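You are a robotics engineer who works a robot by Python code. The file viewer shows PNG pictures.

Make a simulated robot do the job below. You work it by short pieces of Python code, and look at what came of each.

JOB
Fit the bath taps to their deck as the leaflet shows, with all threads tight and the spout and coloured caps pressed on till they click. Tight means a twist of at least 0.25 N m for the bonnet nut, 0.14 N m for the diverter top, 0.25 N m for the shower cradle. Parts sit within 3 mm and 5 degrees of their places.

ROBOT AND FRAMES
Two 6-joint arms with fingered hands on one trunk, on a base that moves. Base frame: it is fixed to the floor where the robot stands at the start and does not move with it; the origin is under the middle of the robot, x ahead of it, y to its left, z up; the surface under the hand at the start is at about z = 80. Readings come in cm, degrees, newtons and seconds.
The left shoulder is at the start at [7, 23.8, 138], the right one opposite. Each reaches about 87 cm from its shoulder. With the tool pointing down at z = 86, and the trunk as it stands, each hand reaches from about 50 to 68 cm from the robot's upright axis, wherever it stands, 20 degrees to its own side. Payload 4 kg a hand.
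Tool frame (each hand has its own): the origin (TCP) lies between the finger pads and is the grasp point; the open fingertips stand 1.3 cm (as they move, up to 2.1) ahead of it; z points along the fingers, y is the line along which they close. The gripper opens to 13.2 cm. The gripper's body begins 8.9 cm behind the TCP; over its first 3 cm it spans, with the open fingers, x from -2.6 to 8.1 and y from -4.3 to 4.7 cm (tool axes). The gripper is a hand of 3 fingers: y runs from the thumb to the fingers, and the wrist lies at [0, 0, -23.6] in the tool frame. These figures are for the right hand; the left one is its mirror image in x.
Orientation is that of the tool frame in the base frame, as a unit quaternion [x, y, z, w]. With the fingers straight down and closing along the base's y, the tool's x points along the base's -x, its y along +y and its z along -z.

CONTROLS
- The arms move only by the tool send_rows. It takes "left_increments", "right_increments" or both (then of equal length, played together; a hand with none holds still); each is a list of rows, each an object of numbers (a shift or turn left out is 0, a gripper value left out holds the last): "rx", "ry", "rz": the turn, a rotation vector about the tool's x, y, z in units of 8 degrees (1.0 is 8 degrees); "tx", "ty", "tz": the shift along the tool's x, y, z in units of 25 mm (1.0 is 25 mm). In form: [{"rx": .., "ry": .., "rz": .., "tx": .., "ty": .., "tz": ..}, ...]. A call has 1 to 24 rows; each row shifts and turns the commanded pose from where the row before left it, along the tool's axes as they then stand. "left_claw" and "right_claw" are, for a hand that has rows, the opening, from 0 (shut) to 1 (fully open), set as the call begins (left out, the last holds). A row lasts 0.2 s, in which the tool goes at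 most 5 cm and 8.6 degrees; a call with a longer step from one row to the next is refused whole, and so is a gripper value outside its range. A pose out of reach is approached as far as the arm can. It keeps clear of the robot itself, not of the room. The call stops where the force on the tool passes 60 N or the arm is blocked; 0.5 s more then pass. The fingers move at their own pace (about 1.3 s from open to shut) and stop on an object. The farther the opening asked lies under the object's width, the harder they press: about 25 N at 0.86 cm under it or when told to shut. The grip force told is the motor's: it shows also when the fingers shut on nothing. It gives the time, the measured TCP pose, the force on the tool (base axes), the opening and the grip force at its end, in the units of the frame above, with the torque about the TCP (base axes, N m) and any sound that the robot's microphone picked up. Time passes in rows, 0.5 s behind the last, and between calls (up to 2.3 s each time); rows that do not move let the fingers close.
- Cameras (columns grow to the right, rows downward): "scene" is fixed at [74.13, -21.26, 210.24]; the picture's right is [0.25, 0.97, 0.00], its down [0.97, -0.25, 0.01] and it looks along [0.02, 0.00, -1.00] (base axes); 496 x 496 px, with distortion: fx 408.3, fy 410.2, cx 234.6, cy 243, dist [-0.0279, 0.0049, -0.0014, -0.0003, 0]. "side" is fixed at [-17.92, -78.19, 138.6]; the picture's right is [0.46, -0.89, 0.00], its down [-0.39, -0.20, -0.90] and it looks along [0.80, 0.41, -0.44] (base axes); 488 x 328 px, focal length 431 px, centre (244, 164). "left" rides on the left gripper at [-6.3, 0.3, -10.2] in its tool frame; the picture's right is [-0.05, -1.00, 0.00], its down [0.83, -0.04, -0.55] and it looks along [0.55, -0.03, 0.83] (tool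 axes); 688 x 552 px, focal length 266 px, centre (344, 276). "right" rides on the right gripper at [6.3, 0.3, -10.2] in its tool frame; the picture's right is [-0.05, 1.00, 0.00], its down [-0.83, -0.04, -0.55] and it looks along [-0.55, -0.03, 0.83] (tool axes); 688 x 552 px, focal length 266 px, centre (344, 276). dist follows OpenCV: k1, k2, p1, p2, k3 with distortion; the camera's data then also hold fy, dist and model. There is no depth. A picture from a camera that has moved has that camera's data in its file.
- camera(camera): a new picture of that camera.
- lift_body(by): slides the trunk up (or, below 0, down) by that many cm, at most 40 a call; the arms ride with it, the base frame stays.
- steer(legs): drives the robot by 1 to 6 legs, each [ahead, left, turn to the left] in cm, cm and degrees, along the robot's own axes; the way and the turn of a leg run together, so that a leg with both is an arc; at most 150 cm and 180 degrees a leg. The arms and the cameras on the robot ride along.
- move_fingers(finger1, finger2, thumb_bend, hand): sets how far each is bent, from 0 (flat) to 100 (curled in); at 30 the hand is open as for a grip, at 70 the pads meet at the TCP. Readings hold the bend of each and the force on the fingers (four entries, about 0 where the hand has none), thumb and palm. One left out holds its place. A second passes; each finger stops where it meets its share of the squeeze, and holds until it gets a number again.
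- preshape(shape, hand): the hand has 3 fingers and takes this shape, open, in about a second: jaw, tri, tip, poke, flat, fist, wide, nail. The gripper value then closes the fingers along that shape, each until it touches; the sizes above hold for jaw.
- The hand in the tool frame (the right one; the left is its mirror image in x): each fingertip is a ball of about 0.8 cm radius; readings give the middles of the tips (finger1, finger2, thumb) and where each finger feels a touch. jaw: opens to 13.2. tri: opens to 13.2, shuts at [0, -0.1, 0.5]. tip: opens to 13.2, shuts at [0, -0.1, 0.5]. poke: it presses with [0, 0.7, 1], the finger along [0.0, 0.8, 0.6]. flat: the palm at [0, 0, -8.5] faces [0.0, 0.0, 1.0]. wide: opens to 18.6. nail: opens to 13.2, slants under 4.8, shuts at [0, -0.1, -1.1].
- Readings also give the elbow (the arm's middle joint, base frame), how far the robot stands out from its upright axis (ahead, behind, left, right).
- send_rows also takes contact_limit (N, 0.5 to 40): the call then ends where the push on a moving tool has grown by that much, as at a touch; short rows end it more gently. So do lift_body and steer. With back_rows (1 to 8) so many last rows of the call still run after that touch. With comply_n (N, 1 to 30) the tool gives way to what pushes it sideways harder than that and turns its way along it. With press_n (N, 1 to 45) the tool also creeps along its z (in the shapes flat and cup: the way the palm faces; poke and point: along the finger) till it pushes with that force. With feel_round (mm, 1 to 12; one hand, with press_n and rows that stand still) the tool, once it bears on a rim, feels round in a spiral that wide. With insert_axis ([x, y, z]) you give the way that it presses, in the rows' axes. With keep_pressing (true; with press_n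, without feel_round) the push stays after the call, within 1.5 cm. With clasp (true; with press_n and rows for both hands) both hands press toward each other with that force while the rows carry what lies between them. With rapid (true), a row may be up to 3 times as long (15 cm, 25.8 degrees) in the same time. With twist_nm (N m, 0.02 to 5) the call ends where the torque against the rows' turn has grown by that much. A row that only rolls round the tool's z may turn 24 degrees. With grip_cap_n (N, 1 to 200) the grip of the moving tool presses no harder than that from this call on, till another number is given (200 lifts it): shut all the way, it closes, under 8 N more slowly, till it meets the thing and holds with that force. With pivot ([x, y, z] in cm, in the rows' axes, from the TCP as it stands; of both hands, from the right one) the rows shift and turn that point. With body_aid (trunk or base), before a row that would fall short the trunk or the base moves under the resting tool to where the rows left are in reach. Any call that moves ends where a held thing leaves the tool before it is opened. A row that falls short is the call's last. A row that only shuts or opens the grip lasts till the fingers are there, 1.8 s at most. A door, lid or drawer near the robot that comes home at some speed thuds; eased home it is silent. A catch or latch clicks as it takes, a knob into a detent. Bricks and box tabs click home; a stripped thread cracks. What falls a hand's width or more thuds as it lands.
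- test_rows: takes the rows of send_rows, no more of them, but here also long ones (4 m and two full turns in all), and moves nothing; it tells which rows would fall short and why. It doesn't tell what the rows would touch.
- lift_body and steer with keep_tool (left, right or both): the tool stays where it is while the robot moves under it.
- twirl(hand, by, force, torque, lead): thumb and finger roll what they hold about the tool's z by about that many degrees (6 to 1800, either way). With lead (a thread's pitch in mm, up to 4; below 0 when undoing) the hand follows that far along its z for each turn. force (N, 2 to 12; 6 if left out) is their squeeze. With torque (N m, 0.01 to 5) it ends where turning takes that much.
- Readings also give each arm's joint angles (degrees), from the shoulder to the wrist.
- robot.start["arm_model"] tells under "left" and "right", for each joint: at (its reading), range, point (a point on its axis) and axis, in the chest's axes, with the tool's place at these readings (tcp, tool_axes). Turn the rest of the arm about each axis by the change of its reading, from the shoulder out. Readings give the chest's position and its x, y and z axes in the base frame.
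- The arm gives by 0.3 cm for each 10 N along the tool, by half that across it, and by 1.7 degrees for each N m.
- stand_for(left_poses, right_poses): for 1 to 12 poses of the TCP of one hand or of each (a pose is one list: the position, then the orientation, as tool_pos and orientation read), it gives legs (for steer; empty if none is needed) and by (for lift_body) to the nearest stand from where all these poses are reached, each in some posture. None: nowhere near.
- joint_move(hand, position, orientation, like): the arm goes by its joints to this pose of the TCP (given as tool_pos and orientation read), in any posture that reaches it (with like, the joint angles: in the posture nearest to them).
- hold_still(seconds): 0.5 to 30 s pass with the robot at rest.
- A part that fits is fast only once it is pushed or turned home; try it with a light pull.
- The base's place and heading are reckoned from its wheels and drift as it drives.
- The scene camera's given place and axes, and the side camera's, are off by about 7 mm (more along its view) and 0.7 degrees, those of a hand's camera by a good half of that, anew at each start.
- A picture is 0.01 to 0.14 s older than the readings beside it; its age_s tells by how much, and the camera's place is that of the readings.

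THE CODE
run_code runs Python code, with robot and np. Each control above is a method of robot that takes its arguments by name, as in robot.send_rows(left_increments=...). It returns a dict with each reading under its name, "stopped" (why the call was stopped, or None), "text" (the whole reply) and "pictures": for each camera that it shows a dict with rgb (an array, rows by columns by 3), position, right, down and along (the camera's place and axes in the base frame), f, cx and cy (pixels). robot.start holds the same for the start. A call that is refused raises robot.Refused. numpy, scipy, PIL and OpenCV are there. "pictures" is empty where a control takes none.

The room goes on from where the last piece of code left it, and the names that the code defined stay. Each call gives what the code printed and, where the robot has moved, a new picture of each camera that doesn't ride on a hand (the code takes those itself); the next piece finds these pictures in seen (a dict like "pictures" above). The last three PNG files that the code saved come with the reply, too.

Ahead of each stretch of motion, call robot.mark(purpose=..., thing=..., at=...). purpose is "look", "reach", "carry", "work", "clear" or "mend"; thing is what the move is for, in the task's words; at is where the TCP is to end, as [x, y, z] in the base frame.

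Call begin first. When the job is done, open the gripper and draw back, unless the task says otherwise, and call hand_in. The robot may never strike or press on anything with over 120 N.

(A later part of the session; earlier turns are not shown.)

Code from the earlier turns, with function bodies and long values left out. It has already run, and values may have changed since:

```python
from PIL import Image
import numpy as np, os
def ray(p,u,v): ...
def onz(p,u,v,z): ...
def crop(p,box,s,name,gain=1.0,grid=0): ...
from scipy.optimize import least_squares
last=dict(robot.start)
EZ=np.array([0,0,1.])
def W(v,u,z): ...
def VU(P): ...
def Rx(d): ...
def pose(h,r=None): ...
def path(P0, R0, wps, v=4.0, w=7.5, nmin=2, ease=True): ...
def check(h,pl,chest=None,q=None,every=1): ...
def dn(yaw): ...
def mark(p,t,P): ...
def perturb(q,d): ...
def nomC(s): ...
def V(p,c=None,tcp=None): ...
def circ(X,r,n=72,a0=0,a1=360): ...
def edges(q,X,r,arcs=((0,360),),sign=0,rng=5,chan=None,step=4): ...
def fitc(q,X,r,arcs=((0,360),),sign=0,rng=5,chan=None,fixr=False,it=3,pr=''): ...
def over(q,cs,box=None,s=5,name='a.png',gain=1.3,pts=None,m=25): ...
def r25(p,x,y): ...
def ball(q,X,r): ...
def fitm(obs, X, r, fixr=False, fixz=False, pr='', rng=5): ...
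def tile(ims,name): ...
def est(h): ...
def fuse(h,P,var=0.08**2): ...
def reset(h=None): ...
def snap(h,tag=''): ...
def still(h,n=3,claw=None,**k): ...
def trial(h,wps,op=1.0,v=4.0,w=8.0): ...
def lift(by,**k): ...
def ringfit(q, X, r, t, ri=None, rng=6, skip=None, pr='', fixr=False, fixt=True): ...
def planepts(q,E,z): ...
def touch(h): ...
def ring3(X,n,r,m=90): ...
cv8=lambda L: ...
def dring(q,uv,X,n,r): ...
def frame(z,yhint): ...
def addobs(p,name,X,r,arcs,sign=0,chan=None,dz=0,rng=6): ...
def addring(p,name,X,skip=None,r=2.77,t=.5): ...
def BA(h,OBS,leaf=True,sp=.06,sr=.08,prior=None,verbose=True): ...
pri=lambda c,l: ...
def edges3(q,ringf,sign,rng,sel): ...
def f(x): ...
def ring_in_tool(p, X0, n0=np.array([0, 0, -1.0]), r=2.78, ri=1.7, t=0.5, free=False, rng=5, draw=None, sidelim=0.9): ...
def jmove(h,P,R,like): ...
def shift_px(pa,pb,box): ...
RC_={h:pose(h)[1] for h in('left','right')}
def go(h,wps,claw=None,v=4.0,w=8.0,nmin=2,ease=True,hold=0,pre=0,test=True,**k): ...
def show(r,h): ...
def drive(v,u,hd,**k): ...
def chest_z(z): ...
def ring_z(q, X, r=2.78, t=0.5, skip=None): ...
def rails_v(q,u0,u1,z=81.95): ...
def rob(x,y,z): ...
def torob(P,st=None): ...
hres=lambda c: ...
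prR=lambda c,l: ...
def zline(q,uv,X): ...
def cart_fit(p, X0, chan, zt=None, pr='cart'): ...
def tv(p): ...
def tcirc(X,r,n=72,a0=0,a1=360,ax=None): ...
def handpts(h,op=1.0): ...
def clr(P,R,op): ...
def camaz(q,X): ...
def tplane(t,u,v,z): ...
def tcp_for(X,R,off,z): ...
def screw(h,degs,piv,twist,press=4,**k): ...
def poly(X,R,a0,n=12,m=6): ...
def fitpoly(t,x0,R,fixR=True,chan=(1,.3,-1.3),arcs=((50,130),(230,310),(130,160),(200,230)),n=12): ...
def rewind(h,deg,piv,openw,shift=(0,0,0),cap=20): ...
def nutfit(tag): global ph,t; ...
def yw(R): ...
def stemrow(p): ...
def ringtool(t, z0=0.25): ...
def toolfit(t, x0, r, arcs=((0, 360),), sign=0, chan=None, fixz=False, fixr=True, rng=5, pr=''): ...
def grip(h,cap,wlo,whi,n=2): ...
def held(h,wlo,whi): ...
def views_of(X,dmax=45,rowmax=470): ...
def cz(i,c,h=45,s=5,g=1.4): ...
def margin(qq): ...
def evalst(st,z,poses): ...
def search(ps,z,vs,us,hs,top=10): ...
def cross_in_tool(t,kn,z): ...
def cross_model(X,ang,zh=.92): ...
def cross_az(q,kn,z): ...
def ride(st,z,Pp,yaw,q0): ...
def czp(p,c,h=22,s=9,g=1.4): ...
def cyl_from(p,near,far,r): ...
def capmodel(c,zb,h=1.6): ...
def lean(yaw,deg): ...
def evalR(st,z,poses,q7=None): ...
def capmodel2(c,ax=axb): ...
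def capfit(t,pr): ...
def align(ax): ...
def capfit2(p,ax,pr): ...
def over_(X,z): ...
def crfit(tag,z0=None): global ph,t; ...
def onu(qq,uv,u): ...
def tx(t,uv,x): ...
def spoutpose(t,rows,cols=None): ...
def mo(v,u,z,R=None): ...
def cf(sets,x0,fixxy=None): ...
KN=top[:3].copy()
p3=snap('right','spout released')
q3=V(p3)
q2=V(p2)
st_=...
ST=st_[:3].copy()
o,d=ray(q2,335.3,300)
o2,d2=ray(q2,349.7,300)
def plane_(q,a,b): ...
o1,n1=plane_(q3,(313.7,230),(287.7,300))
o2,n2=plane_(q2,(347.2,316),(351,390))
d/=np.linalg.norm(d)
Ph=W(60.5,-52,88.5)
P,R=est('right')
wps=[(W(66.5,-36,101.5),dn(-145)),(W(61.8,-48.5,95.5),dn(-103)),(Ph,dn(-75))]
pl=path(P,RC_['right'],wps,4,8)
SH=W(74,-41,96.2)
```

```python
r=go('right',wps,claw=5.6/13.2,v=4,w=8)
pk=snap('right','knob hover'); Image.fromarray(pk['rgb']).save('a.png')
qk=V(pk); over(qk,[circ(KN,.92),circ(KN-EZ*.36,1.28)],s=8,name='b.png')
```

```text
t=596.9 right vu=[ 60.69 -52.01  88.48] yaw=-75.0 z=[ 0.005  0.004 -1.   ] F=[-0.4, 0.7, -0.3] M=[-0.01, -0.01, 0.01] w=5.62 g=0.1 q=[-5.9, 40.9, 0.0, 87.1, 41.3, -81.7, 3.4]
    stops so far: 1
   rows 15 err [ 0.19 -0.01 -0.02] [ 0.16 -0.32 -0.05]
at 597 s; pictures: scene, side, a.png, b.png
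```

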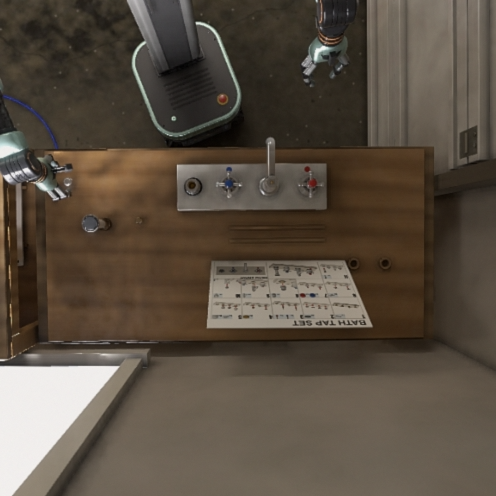

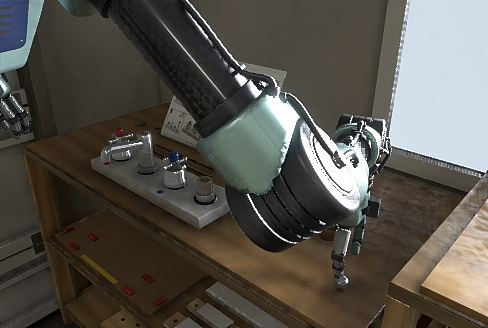

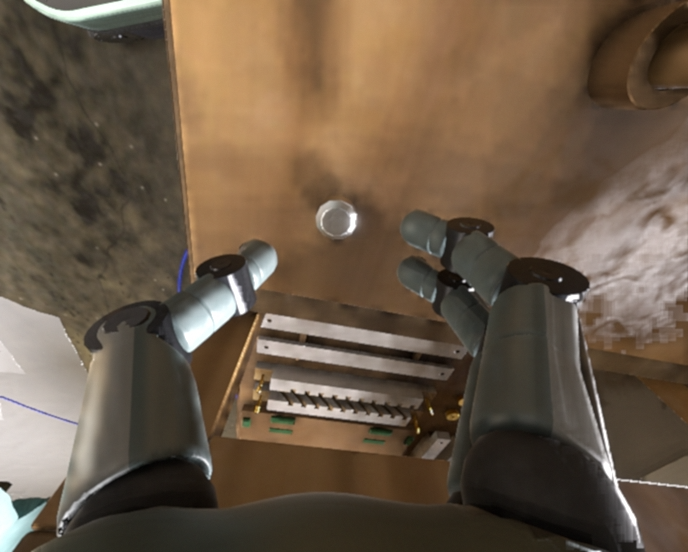

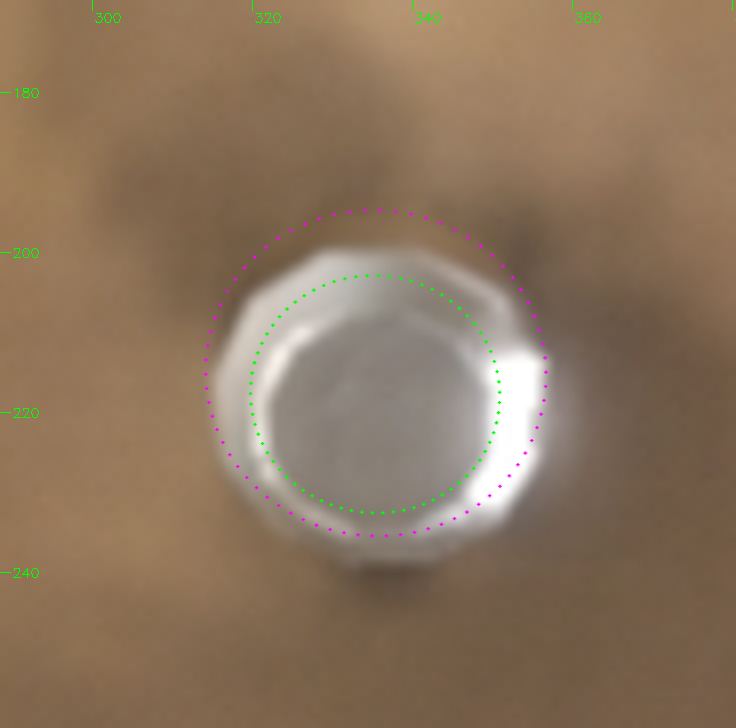

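```python
def cf1(q,pts,z,r0,X0):
    f=lambda x:[np.linalg.norm(onz(q,u,v,z)[:2]-x[:2])-x[2] for u,v in pts]
    s=least_squares(f,np.r_[X0[:2],r0]); X=np.r_[s.x[:2],z]; print(VU(X).round(2),s.x[2].round(2),np.abs(s.fun).max().round(2)); return X
Xa=cf1(qk,[(329,199.7),(340.5,199.7),(351,205),(356.5,214),(355.5,224),(350.5,233.5),(342,238.5),(332,238.5),(323,234.5),(317,226),(315.3,216),(320,205.5)],83.37,1.25,KN)
Xb=cf1(qk,[(336,207),(346,211),(349.5,221),(346,231),(336,234),(325,230.5),(321.3,220),(326,210.5)],83.73,.9,KN)
KN2=(Xa+Xb)/2
Rg=dn(-75); Pg=tcp_for(KN2,Rg,[0,.2,0],83.3); print(VU(Pg))
mark('reach','diverter top',Pg)
r=go('right',[(Pg+EZ*2,Rg),(Pg,Rg)],v=1.3,contact_limit=5)
pk2=snap('right','knob low'); Image.fromarray(pk2['rgb']).save('a.png')
qk2=V(pk2); over(qk2,[circ(KN2*[1,1,0]+EZ*83.73,.9),circ(KN2*[1,1,0]+EZ*83.37,1.25),circ(KN2*[1,1,0]+EZ*82.32,1.25),circ(KN2*[1,1,0]+EZ*81.2,.7)],s=7,name='b.png')
```

```text
[ 60.58 -52.21  83.37] 1.27 0.05
[ 60.55 -52.16  83.73] 0.86 0.03
[ 60.375 -52.234  83.3  ]
t=599.4 right vu=[ 60.31 -52.16  83.14] yaw=-75.0 z=[ 0.002  0.003 -1.   ] F=[0.4, 0.0, -0.8] M=[-0.02, 0.07, 0.02] w=5.62 g=0.0 q=[-3.5, 34.9, 0.0, 77.2, 36.3, -75.8, -2.2]
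    stops so far: 1
   rows 6 err [-0.07  0.08 -0.16] [ 0.16 -0.16 -0.05]
at 599 s; pictures: scene, side, a.png, b.png
```

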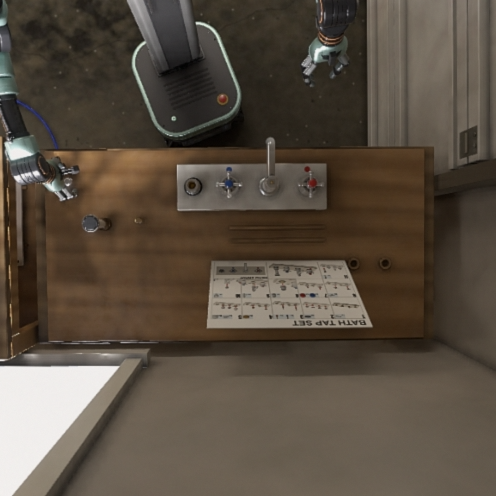

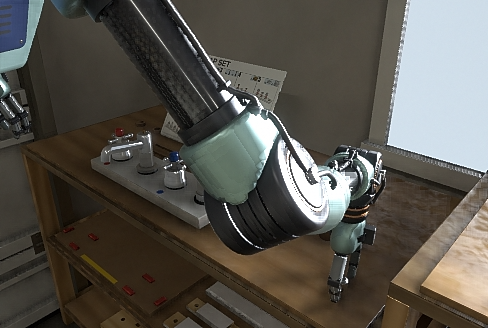

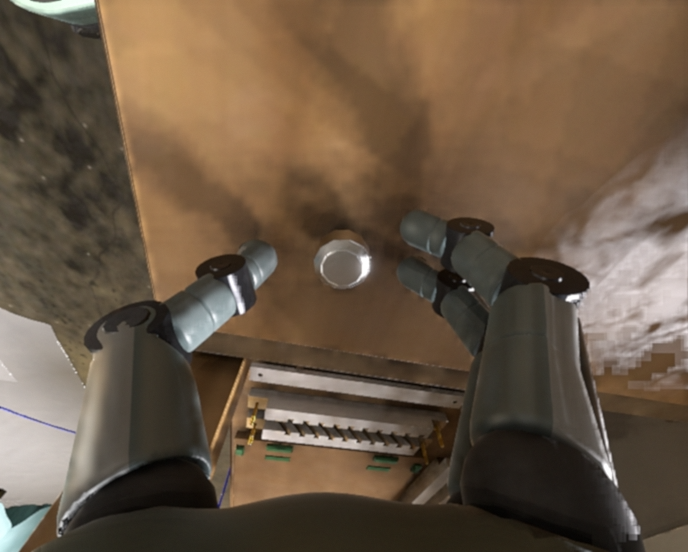

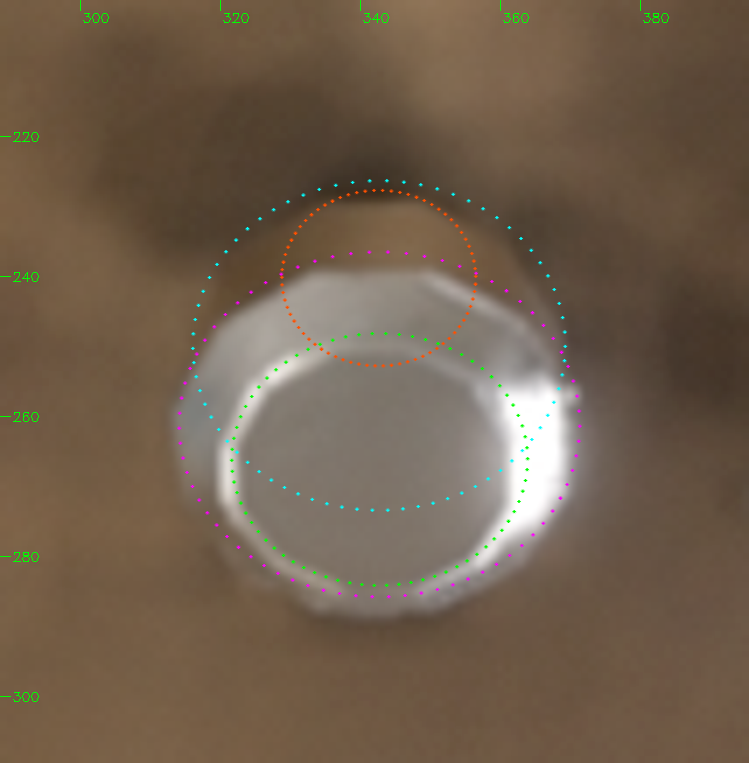

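```python
ptsA=[(329,199.7),(340.5,199.7),(351,205),(356.5,214),(355.5,224),(350.5,233.5),(342,238.5),(332,238.5),(323,234.5),(317,226),(315.3,216),(320,205.5)]
ptsB=[(333,239.5),(349,239.5),(363,246),(370,257),(369.5,271),(362,282),(349,288.3),(334,288.3),(321,282.5),(314,270),(313.5,258),(320,246)]
x=cf([(V(pk,tcp=pk['raw']),ptsA),(V(pk2,tcp=pk2['raw']),ptsB)],np.r_[KN2,1.25])
x=cf([(V(pk),ptsA),(V(pk2),ptsB)],np.r_[KN2,1.25])
tk=tv(pk2)
def tcf(t,pts,r,x0=(0,.2,0)):
    f=lambda x:[np.linalg.norm(tplane(t,u,v,x[2])[:2]-x[:2])-r for u,v in pts]
    s=least_squares(f,x0); print('tool',s.x.round(2),np.abs(s.fun).max().round(2)); return s.x
for r_ in(1.25,1.28,1.3): tcf(tk,ptsB,r_)
print(VU(est('right')[0]),VU(pose('right')[0])); P,R=pose('right'); print(R.inv().apply(np.array(last['right_fingertips'])-P).round(2))
```

```text
[ 60.53 -52.1   83.59] 1.26 0.07
[ 60.52 -52.02  83.88] 1.23 0.06
tool [ 0.07  0.2  -0.56] 0.04
tool [-0.07  0.19 -0.33] 0.04
tool [-0.16  0.18 -0.18] 0.04
[ 60.338 -52.231  83.173] [ 60.309 -52.158  83.14 ]
[[ 69.36 -43.8   82.69]
 [ 69.36 -46.27  82.63]
 [ 62.07 -45.04  82.78]]
at 599 s; pictures: none, as the robot has not moved
```

```python
P,R=est('right')
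mark('reach','diverter top',P+EZ*.3)
r=go('right',[(P+EZ*.3,RC_['right'])],claw=3.4/13.2,nmin=1,ease=False,grip_cap_n=7)
r=grip('right',7,1.2,2.8)
r=grip('right',20,1.2,2.8,n=1)
pk3=snap('right','knob grip'); 
tile([crop(pk2,(280,200,410,310),5,None,1.2,10),crop(pk3,(280,200,410,310),5,None,1.2,10)],'a.png')
```

```text
t=600.1 right vu=[ 60.4  -52.16  83.52] yaw=-75.0 z=[ 0.002  0.003 -1.   ] F=[0.2, 0.1, -0.3] M=[0.04, 0.0, 0.0] w=4.33 g=0.1 q=[-3.5, 35.2, 0.0, 77.7, 36.4, -76.2, -2.0]
    stops so far: 1
   rows 1 err [0.07 0.07 0.05] [ 0.11 -0.11 -0.03]
t=601.8 right vu=[ 60.39 -52.18  83.52] yaw=-75.0 z=[ 0.002  0.003 -1.   ] F=[0.1, 0.5, -0.1] M=[0.0, 0.03, 0.03] w=1.81 g=4.4 q=[-3.5, 35.2, 0.0, 77.7, 36.4, -76.2, -2.0]
    stops so far: 1
   tips [[1.2, 1.57, 0.51], [-1.2, 1.6, 0.48], [-0.07, -1.94, 0.38]] ff [1.4, 3.1, 0.0, 0.0, 4.5, 0.0]
    ['right_touch: [[0.66, 1.0, 0.49], [-0.86, 0.95, 0.53], [-0.13, -1.16, 0.38]]']
t=602.4 right vu=[ 60.41 -52.17  83.49] yaw=-75.0 z=[ 0.002  0.003 -1.   ] F=[0.6, -0.8, 0.2] M=[0.03, 0.0, 0.0] w=1.76 g=13.6 q=[-3.5, 35.2, 0.0, 77.6, 36.4, -76.2, -2.0]
    stops so far: 1
   tips [[1.26, 1.46, 0.49], [-1.2, 1.5, 0.49], [-0.03, -1.86, 0.4]] ff [5.3, 6.8, 0.0, 0.1, 11.9, 0.0]
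    ['right_touch: [[0.77, 0.9, 0.57], [-0.8, 1.11, 0.5], [-0.13, -1.05, 0.39]]']
at 602 s; pictures: scene, side, a.png
```

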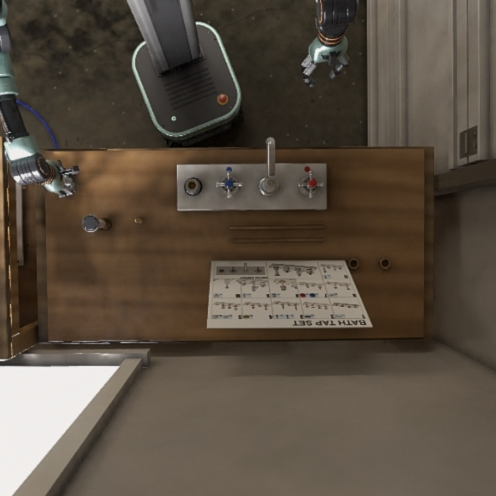

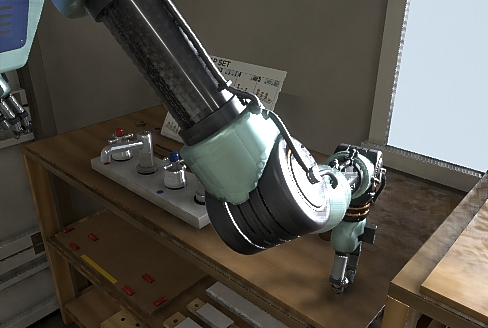

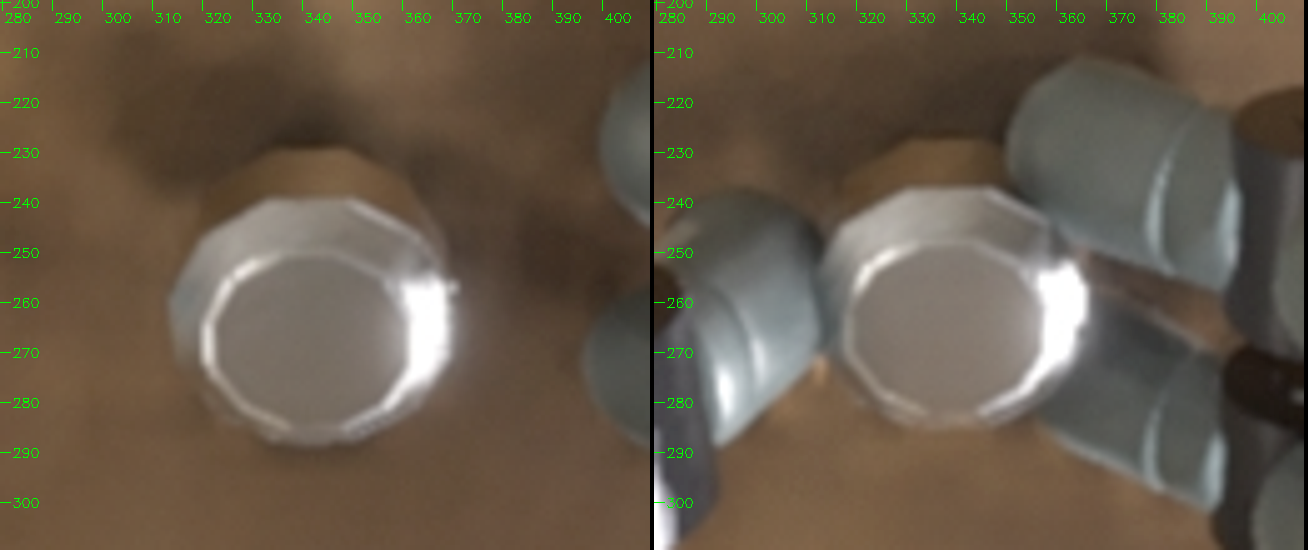

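```python
held('right',1.2,2.8)
z_table_knob=pose('right')[0][2]
tk3=tv(pk3)
ptsC=[(330,237.3),(346.5,237.3),(359.5,244),(366.5,256),(358,280),(346,285),(331,285.3),(319,279.5),(312.3,267),(312.3,255.5),(318,244)]
kt=tcf(tk3,ptsC,1.27)
Pp=W(63.18,10.11,102.0)
Pr,Rr=ride((7.7,-20.3,50),143.25,Pp,115,[34,-1,0,70,-1,-105,-155])
P,R=est('right'); R=RC_['right']; y1=yw(Rr); y1=(y1+180)%360-180
wps=[(P+EZ*2.5,R),(W(61.0,-50.5,93),dn(-45)),(W(65.0,-39,100.8),dn(20)),(Pr,Rr)]
pl=path(P,R,wps,4,8.3); print(len(pl),y1); check('right',pl,every=3)
print([round(float(np.linalg.norm((a-SH)[:2])),1) for a,b in pl],[round(float(a[2]),1) for a,b in pl])
```

```text
tool [-0.1   0.08 -0.05] 0.04
[  35.   -1.    0.   72.   -1. -108. -155.] 0.0 [ 71.139 -21.606 101.981] 85.3
21 85.3405847849748
0 [ 45.2 -65.8  85.5] [ -4.  37.   0.  81.  38. -78.  -0.] err 0.0 elb [ 15. -64. 118.] wr [ 45. -66. 109.]
3 [ 46.  -64.7  91.9] [ -6.  43.   0.  92.  43. -86. -17.] err 0.0 elb [ 15. -67. 120.] wr [ 46. -65. 116.]
6 [ 47.6 -62.3  96. ] [ -2.  43.   0.  98.  43. -94. -38.] err 0.0 elb [ 16. -66. 120.] wr [ 48. -62. 120.]
9 [ 50.3 -58.2  99.3] [   6.   35.    0.   99.   36. -104.  -63.] err 0.0 elb [ 19. -63. 118.] wr [ 50. -58. 123.]
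12 [ 53.5 -53.5 100.9] [  14.   24.    0.   97.   25. -111.  -90.] err 0.0 elb [ 23. -57. 116.] wr [ 53. -54. 125.]
15 [ 57.  -48.3 101.6] [  22.   13.    0.   91.   13. -113. -118.] err 0.0 elb [ 27. -51. 116.] wr [ 57. -48. 125.]
18 [ 61.1 -42.2 101.9] [  30.    3.    0.   80.    3. -111. -143.] err 0.0 elb [ 31. -45. 117.] wr [ 61. -42. 126.]
20 [ 63.4 -38.9 102. ] [  35.   -1.    0.   72.   -1. -108. -155.] err 0.0 elb [ 33. -42. 119.] wr [ 63. -39. 126.]
[17.7, 17.5, 17.1, 16.6, 15.9, 15.2, 14.2, 13.1, 12.0, 10.9, 10.0, 9.4, 9.2, 9.3, 9.9, 10.9, 12.4, 14.1, 16.2, 18.4, 19.6] [85.5, 88.2, 90.3, 91.9, 93.3, 94.7, 96.0, 97.2, 98.3, 99.3, 100.0, 100.6, 100.9, 101.1, 101.4, 101.6, 101.7, 101.9, 101.9, 102.0, 102.0]
at 602 s; pictures: none, as the robot has not moved
```

```python
mark('carry','diverter top',Pp)
r=go('right',wps,v=4,w=8.3)
held('right',1.2,2.8)
r=drive(7.7,-20.3,50)
held('right',1.2,2.8)
pk4=snap('right','knob over pin'); Image.fromarray(pk4['rgb']).save('a.png')
q4=V(pk4); over(q4,[circ(ST,1.58),circ(ST+EZ*1,.28)],box=(280,150,410,300),s=6,name='b.png'); show(last,'right')
```

```text
t=607.7 right vu=[ 70.97 -21.8  102.05] yaw=85.6 z=[ 0.001  0.004 -1.   ] F=[-0.2, -0.2, -1.2] M=[0.04, 0.02, 0.0] w=1.75 g=14.2 q=[34.6, -1.0, 0.0, 74.1, -0.7, -108.4, -154.8]
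    stops so far: 1
   rows 21 err [-0.17 -0.2   0.05] [ 0.23 -0.12  0.23]
base [  8.068 -20.176] 49.73 None [2.93, -21.44, 143.22] L [ 11.42   31.795 101.16 ] R [ 63.507   9.788 102.03 ]
t=610.2 right vu=[ 63.51   9.79 102.03] yaw=-244.9 z=[ 0.002  0.004 -1.   ] F=[-0.1, 0.1, -0.1] M=[-0.02, -0.01, 0.02] w=1.7 g=17.1 q=[34.5, -1.0, 0.0, 74.2, -0.7, -108.4, -154.8]
    stops so far: 1
at 610 s; pictures: scene, side, a.png, b.png
```

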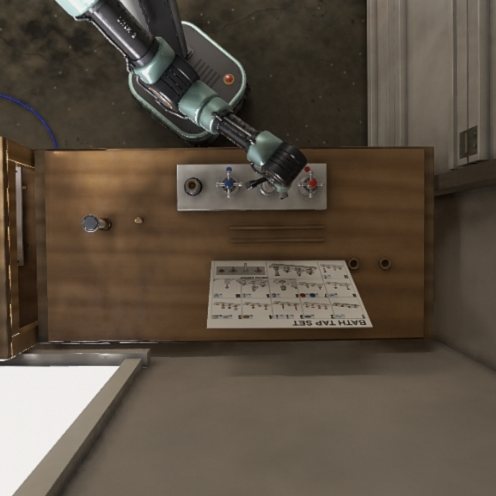

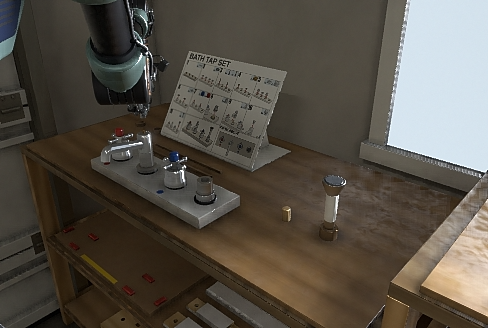

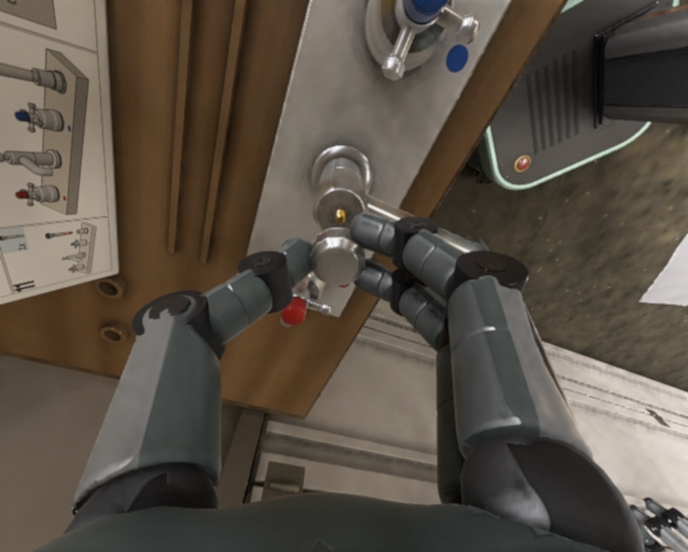

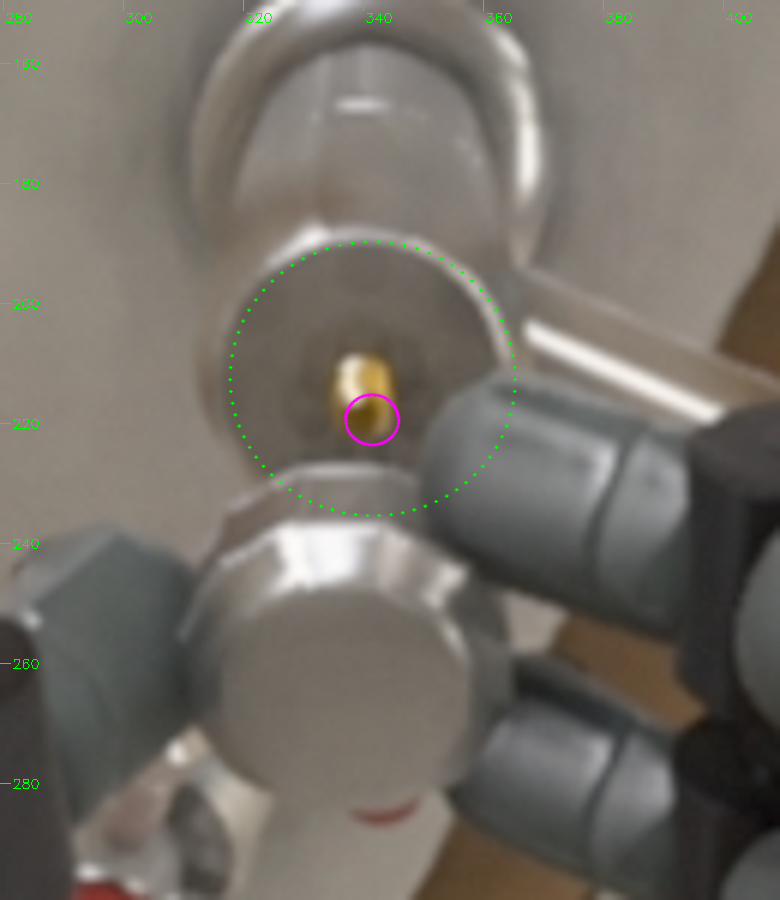

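```python
t4=tv(pk4)
tile([crop(pk3,(295,215,385,300),8,None,1.2,10),crop(pk4,(295,215,385,300),8,None,1.2,10)],'a.png')
Xs,_=fitm([(q4,((200,400),),1)],ST,1.58,fixr=True,fixz=True,pr='top',rng=3)
Xs2,_=fitm([(q4,((200,400),),1)],ST,1.58,fixr=False,fixz=True,pr='top',rng=3)
print('pin',VU(onz(q4,340.2,217.6,96.15)).round(2),VU(onz(q4,339.9,212.3,95.16)).round(2))
im=pk4['rgb'].astype(float); sub=im[200:230,328:352]; m=(sub[...,0]-sub[...,2]); 
for row in m.round().astype(int)[6:25]: print(' '.join('%3d'%x for x in row[4:20]))
P,R=est('right'); print(R.inv().apply(Xs-P).round(2))
# blue dot as reference
sub=im[40:78,440:475]; mk=np.clip((sub[...,2]-sub[...,0]-10)/50,0,1); yy,xx=np.mgrid[40:78,440:475]; c=((xx*mk).sum()/mk.sum(),(yy*mk).sum()/mk.sum()); print(c,VU(onz(q4,*c,84.4)).round(2))
```

```text
top vu [63.3  10.18 95.16] r 1.58 inl 41 / 42 rms 0.019
top vu [63.32 10.13 95.16] r 1.536 inl 48 / 49 rms 0.008
pin [63.31 10.03 96.15] [63.33 10.07 95.16]
 20  21  20  21  22  22  21  21  21  21  21  20  19  18  19  17
 21  20  22  22  23  22  22  23  24  24  23  21  20  18  18  17
 20  22  22  23  23  22  22  26  31  35  34  28  23  19  18  16
 21  22  24  25  25  24  25  33  46  54  55  45  32  23  18  16
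 20  22  26  28  30  30  33  46  67  82  84  70  49  31  21  16
 19  21  27  34  39  41  45  60  86 107 110  96  68  40  22  16
 19  22  28  39  49  52  55  71  99 122 128 114  83  48  25  17
 19  22  31  44  56  57  58  73 101 125 134 124  93  56  29  17
 19  23  33  49  59  58  54  65  91 117 130 125  98  61  31  17
 19  23  34  51  60  56  50  56  76 103 120 120  97  63  32  18
 19  23  34  51  61  58  50  52  66  87 106 110  93  61  33  19
 19  23  33  49  61  62  55  53  61  76  92  98  86  59  32  18
 17  21  30  45  59  63  61  58  60  69  82  89  79  55  31  18
 16  19  26  39  54  61  61  61  61  66  76  81  72  51  30  18
 15  17  23  33  46  54  58  58  59  63  69  71  63  43  25  16
 15  16  19  26  36  45  49  52  54  56  59  58  49  33  21  14
 15  14  16  19  26  33  38  40  43  44  44  40  33  24  16  13
 15  14  14  15  19  21  25  28  30  31  28  25  21  17  14  13
 15  15  13  14  14  15  17  19  20  19  19  17  15  14  14  14
[-0.44  0.01  6.82]
(np.float64(456.62925753491794), np.float64(57.993285959323686)) [58.06 -1.83 84.4 ]
at 610 s; pictures: a.png
```

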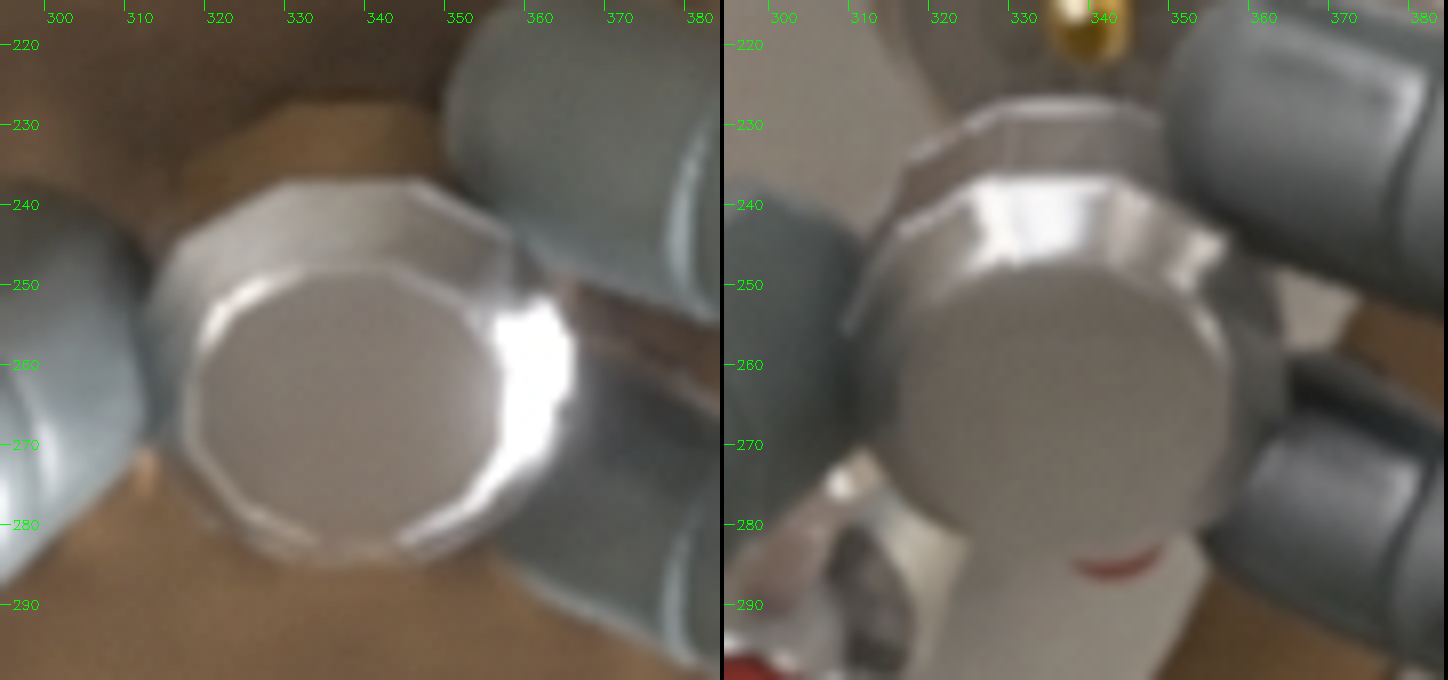

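```python
ptsD=[(326.3,237),(343.5,236.8),(357,244),(364.3,255.5),(364.5,268),(357,279.5),(309.7,256),(315.8,244)]
kt=tcf(t4,ptsD,1.27)
koff=np.array([-0.05,0.01,0])
PIN=W(63.32,10.10,96.15)
Rk=dn(124); Pk=tcp_for(PIN,Rk,koff+[0,0,2.3],99.4)
mark('carry','diverter top',Pk-EZ*1.5)
r=go('right',[(Pk,Rk)],v=1.0,w=4)
pk5=snap('right','knob hover pin'); q5=V(pk5); t5=tv(pk5)
over(q5,[circ(PIN-EZ*.99,1.55),circ(PIN,.28)],box=(290,170,400,295),s=7,name='a.png')
Xs,_=fitm([(q5,((220,370),),1)],PIN-EZ*.99,1.54,fixr=True,fixz=True,pr='top',rng=3)
Xs2,r2_=fitm([(q5,((220,370),),1),(q4,((200,400),),1)],PIN-EZ*.99,1.54,pr='top both',rng=3)
P,R=est('right'); print(R.inv().apply(Xs-P).round(2),R.inv().apply(Xs2-P).round(2))
```

```text
tool [-0.08 -0.02 -0.05] 0.04
t=611.4 right vu=[63.37 10.06 99.28] yaw=-236.2 z=[-0.002 -0.006 -1.   ] F=[0.1, 0.3, -1.1] M=[-0.02, 0.03, 0.0] w=1.73 g=18.3 q=[34.2, -1.3, 0.0, 69.7, -1.1, -104.0, -163.6]
    stops so far: 1
   rows 4 err [ 0.02 -0.   -0.12] [-0.28  0.2  -0.15]
top vu [63.23 10.12 95.16] r 1.54 inl 33 / 34 rms 0.007
top both vu [63.49  9.68 96.39] r 1.419 inl 81 / 83 rms 0.009
[-0.13  0.07  4.15] [0.38 0.1  2.91]
at 611 s; pictures: scene, side, a.png
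```

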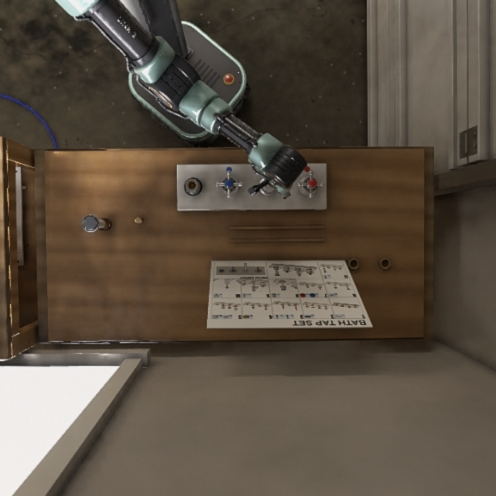

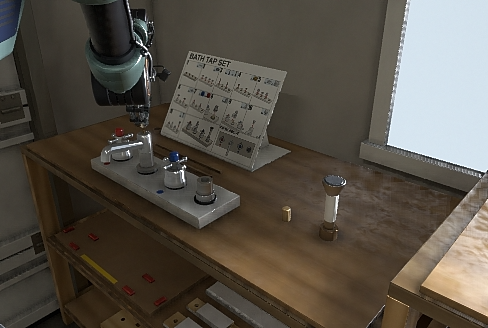

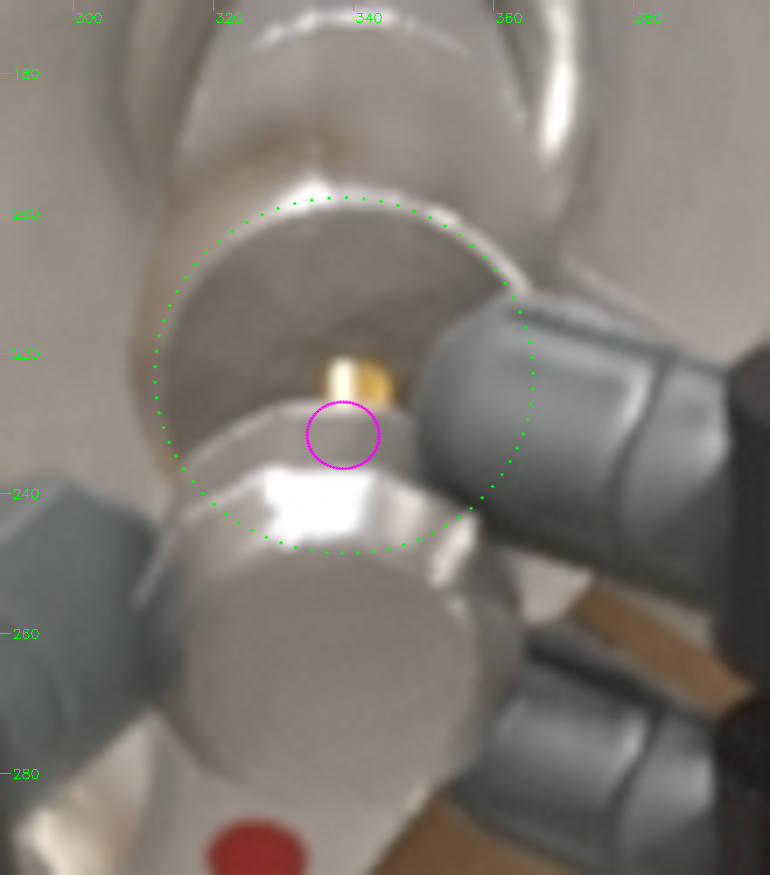

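```python
P,R=est('right'); R=RC_['right']
Pt=P+R.apply([-0.04,0.08,0]); 
mark('carry','diverter top',Pt*[1,1,0]+EZ*97.8)
r=go('right',[(Pt-EZ*.5,R),(Pt*[1,1,0]+EZ*97.2,R)],v=.17,ease=False,contact_limit=4)
pk6=snap('right','knob on pin'); q6=V(pk6); t6=tv(pk6)
tile([crop(pk5,(290,185,390,295),6,None,1.2,10),crop(pk6,(290,185,390,295),6,None,1.2,10)],'a.png'); touch('right')
```

```text
t=614.5 right vu=[63.23 10.15 97.86] yaw=-236.2 z=[-0.002 -0.006 -1.   ] F=[-0.8, -0.1, 0.3] M=[0.02, 0.0, -0.02] w=1.76 g=19.9 q=[33.7, -1.4, 0.0, 67.9, -1.2, -101.7, -163.5]
    stops so far: 1 | stopped in row 13 (right hand): the force on the tool changed by as much as was asked; the commanded pose now lies on the row's line, as far along as the tool got
   rows 13 err [-0.05  0.09  0.66] [-0.2   0.14 -0.11]
    ['right_touch: [[0.83, 0.87, 0.41], [-0.71, 1.04, 0.38], [-0.16, -1.12, 0.39]]']
at 614 s; pictures: scene, side, a.png
```

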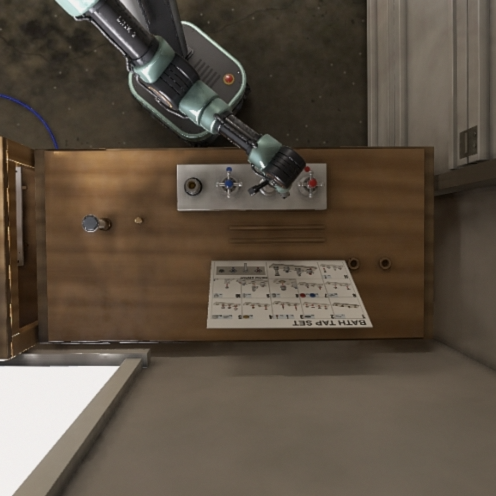

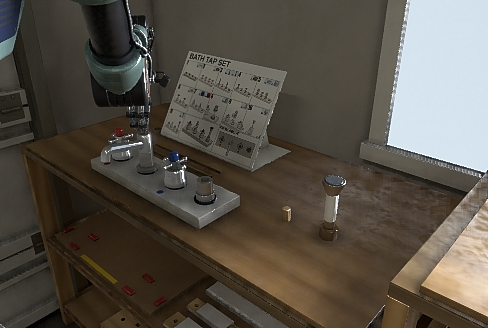

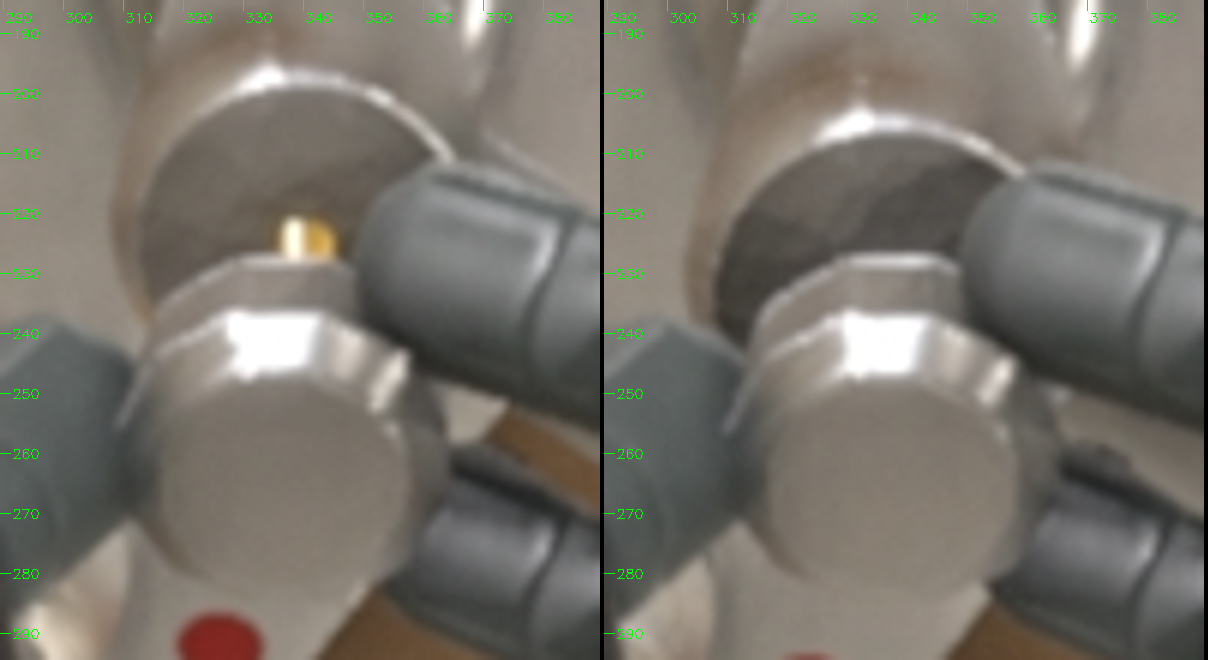

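```python
P,R=est('right'); mark('work','diverter top',P-EZ*.12)
piv=[-0.02,0.03,0]
r=screw('right',[8,15]+[20]*14+[15,8],piv,0.10,press=3)
pk7=snap('right','knob scr 1'); Image.fromarray(pk7['rgb']).save('a.png'); touch('right')
```

```text
t=619.0 right vu=[63.4  10.24 97.75] yaw=-202.2 z=[-0.002 -0.002 -1.   ] F=[-1.5, 0.1, 0.9] M=[-0.01, 0.0, 0.02] w=1.77 g=19.7 q=[33.6, -1.4, 0.0, 67.7, -1.2, -101.4, 162.5]
    stops so far: 1
   turned 326.0 ff [9.8, 12.4, 0.1, 0.0, 18.0, 0.0]
    ['right_touch: [[0.75, 0.98, 0.37], [-0.8, 1.02, 0.38], [0.01, -1.2, 0.33]]']
at 619 s; pictures: scene, side, a.png
```

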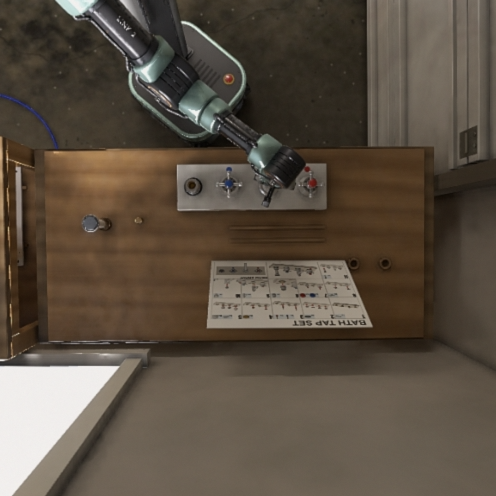

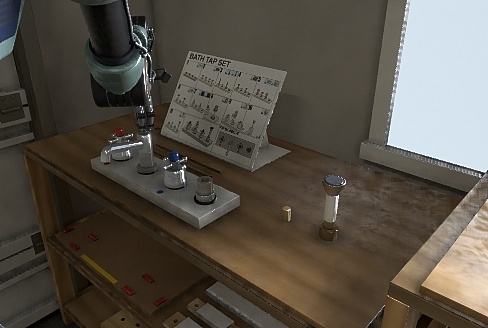

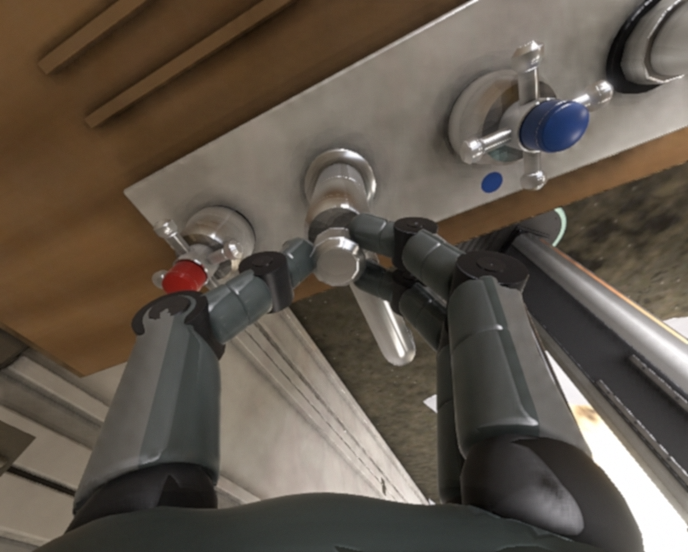

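```python
def stroke(tag):
    P,R=est('right'); mark('work','diverter top',P-EZ*.12)
    rewind('right',330,piv,3.7,shift=(0,0,0.03))
    pa=snap('right',tag+' open')
    grip('right',20,1.2,2.6)
    pb=snap('right',tag+' grip')
    return pa,pb
pa,pb=stroke('knob 2')
tile([crop(pk7,(290,185,390,295),5,None,1.2,10),crop(pa,(290,185,390,295),5,None,1.2,10),crop(pb,(290,185,390,295),5,None,1.2,10)],'a.png')
```

```text
t=623.7 right vu=[63.37 10.28 97.77] yaw=-231.7 z=[-0.006 -0.004 -1.   ] F=[-0.8, 0.1, -0.3] M=[-0.01, 0.02, 0.0] w=3.84 g=0.0 q=[33.8, -1.3, 0.0, 67.3, -1.0, -101.4, -167.9]
    stops so far: 1
t=625.4 right vu=[63.37 10.28 97.72] yaw=-232.0 z=[-0.006 -0.004 -1.   ] F=[-0.8, -0.3, -0.3] M=[-0.01, 0.02, 0.03] w=1.73 g=14.4 q=[33.8, -1.3, 0.0, 67.2, -1.0, -101.4, -167.7]
    stops so far: 1
   tips [[1.2, 1.52, 0.58], [-1.25, 1.61, 0.55], [-0.04, -1.77, 0.43]] ff [3.6, 4.5, 0.0, 0.1, 8.2, 0.1]
    ['right_touch: [[0.68, 1.15, 0.46], [-0.77, 1.21, 0.49], [0.04, -1.08, 0.35]]']
at 625 s; pictures: scene, side, a.png
```

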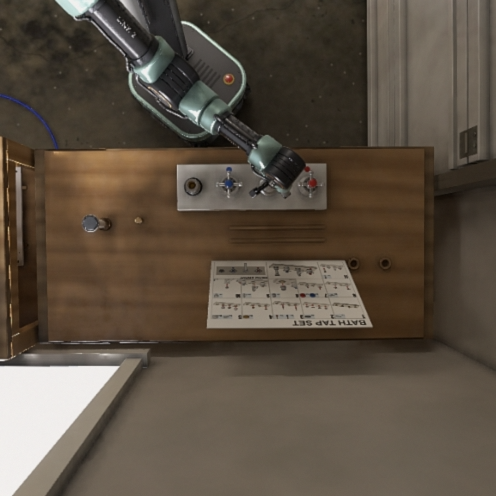

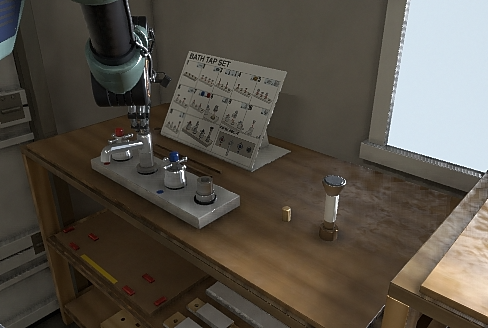

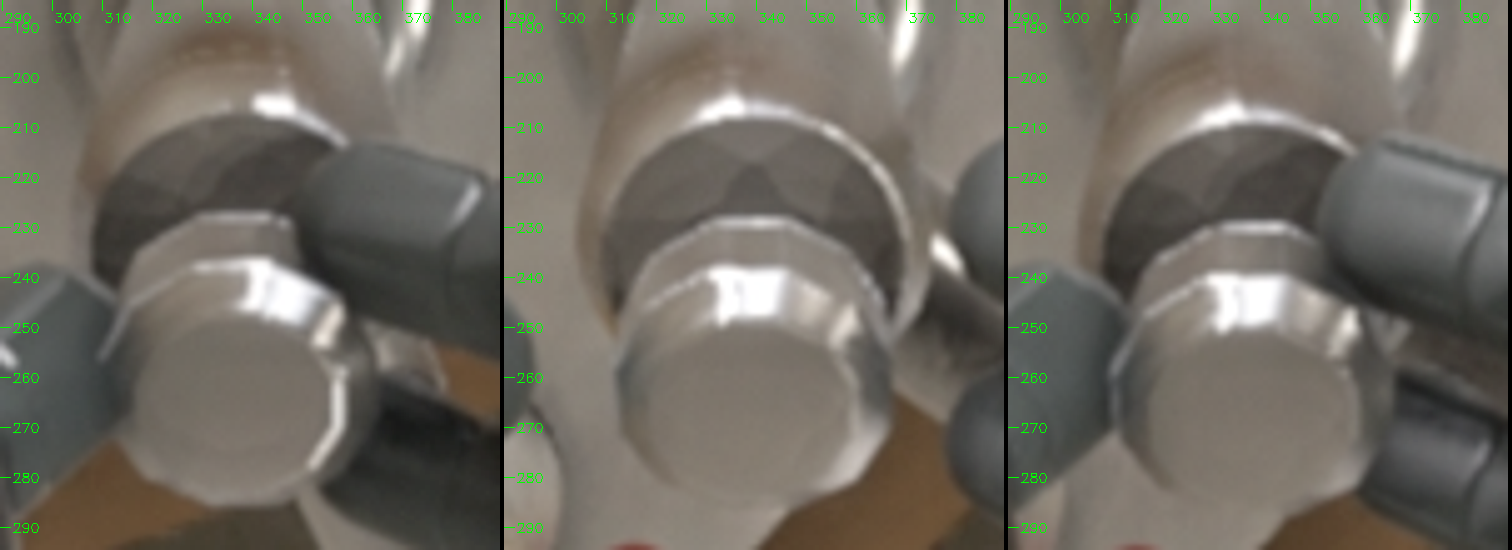

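```python
r=screw('right',[8,15]+[20]*14+[17,10],piv,0.09,press=3)
pk8=snap('right','knob scr 2'); Image.fromarray(pk8['rgb']).save('a.png'); touch('right')
def spaz(p_,pts):
    q_=V(p_); return [VU(onz(q_,*a)).round(2) for a in pts]
```

```text
t=630.2 right vu=[63.28 10.12 97.49] yaw=-202.5 z=[-0.    -0.004 -1.   ] F=[0.1, -1.1, 2.6] M=[0.02, -0.01, -0.01] w=1.72 g=19.8 q=[33.8, -1.4, 0.0, 66.9, -1.3, -100.8, 162.8]
    stops so far: 1
   turned 330.5 ff [9.4, 11.3, 0.1, 0.1, 17.9, 0.0]
    ['right_touch: [[0.75, 0.97, 0.35], [-0.86, 1.1, 0.49], [0.0, -1.06, 0.27]]']
at 630 s; pictures: scene, side, a.png
```

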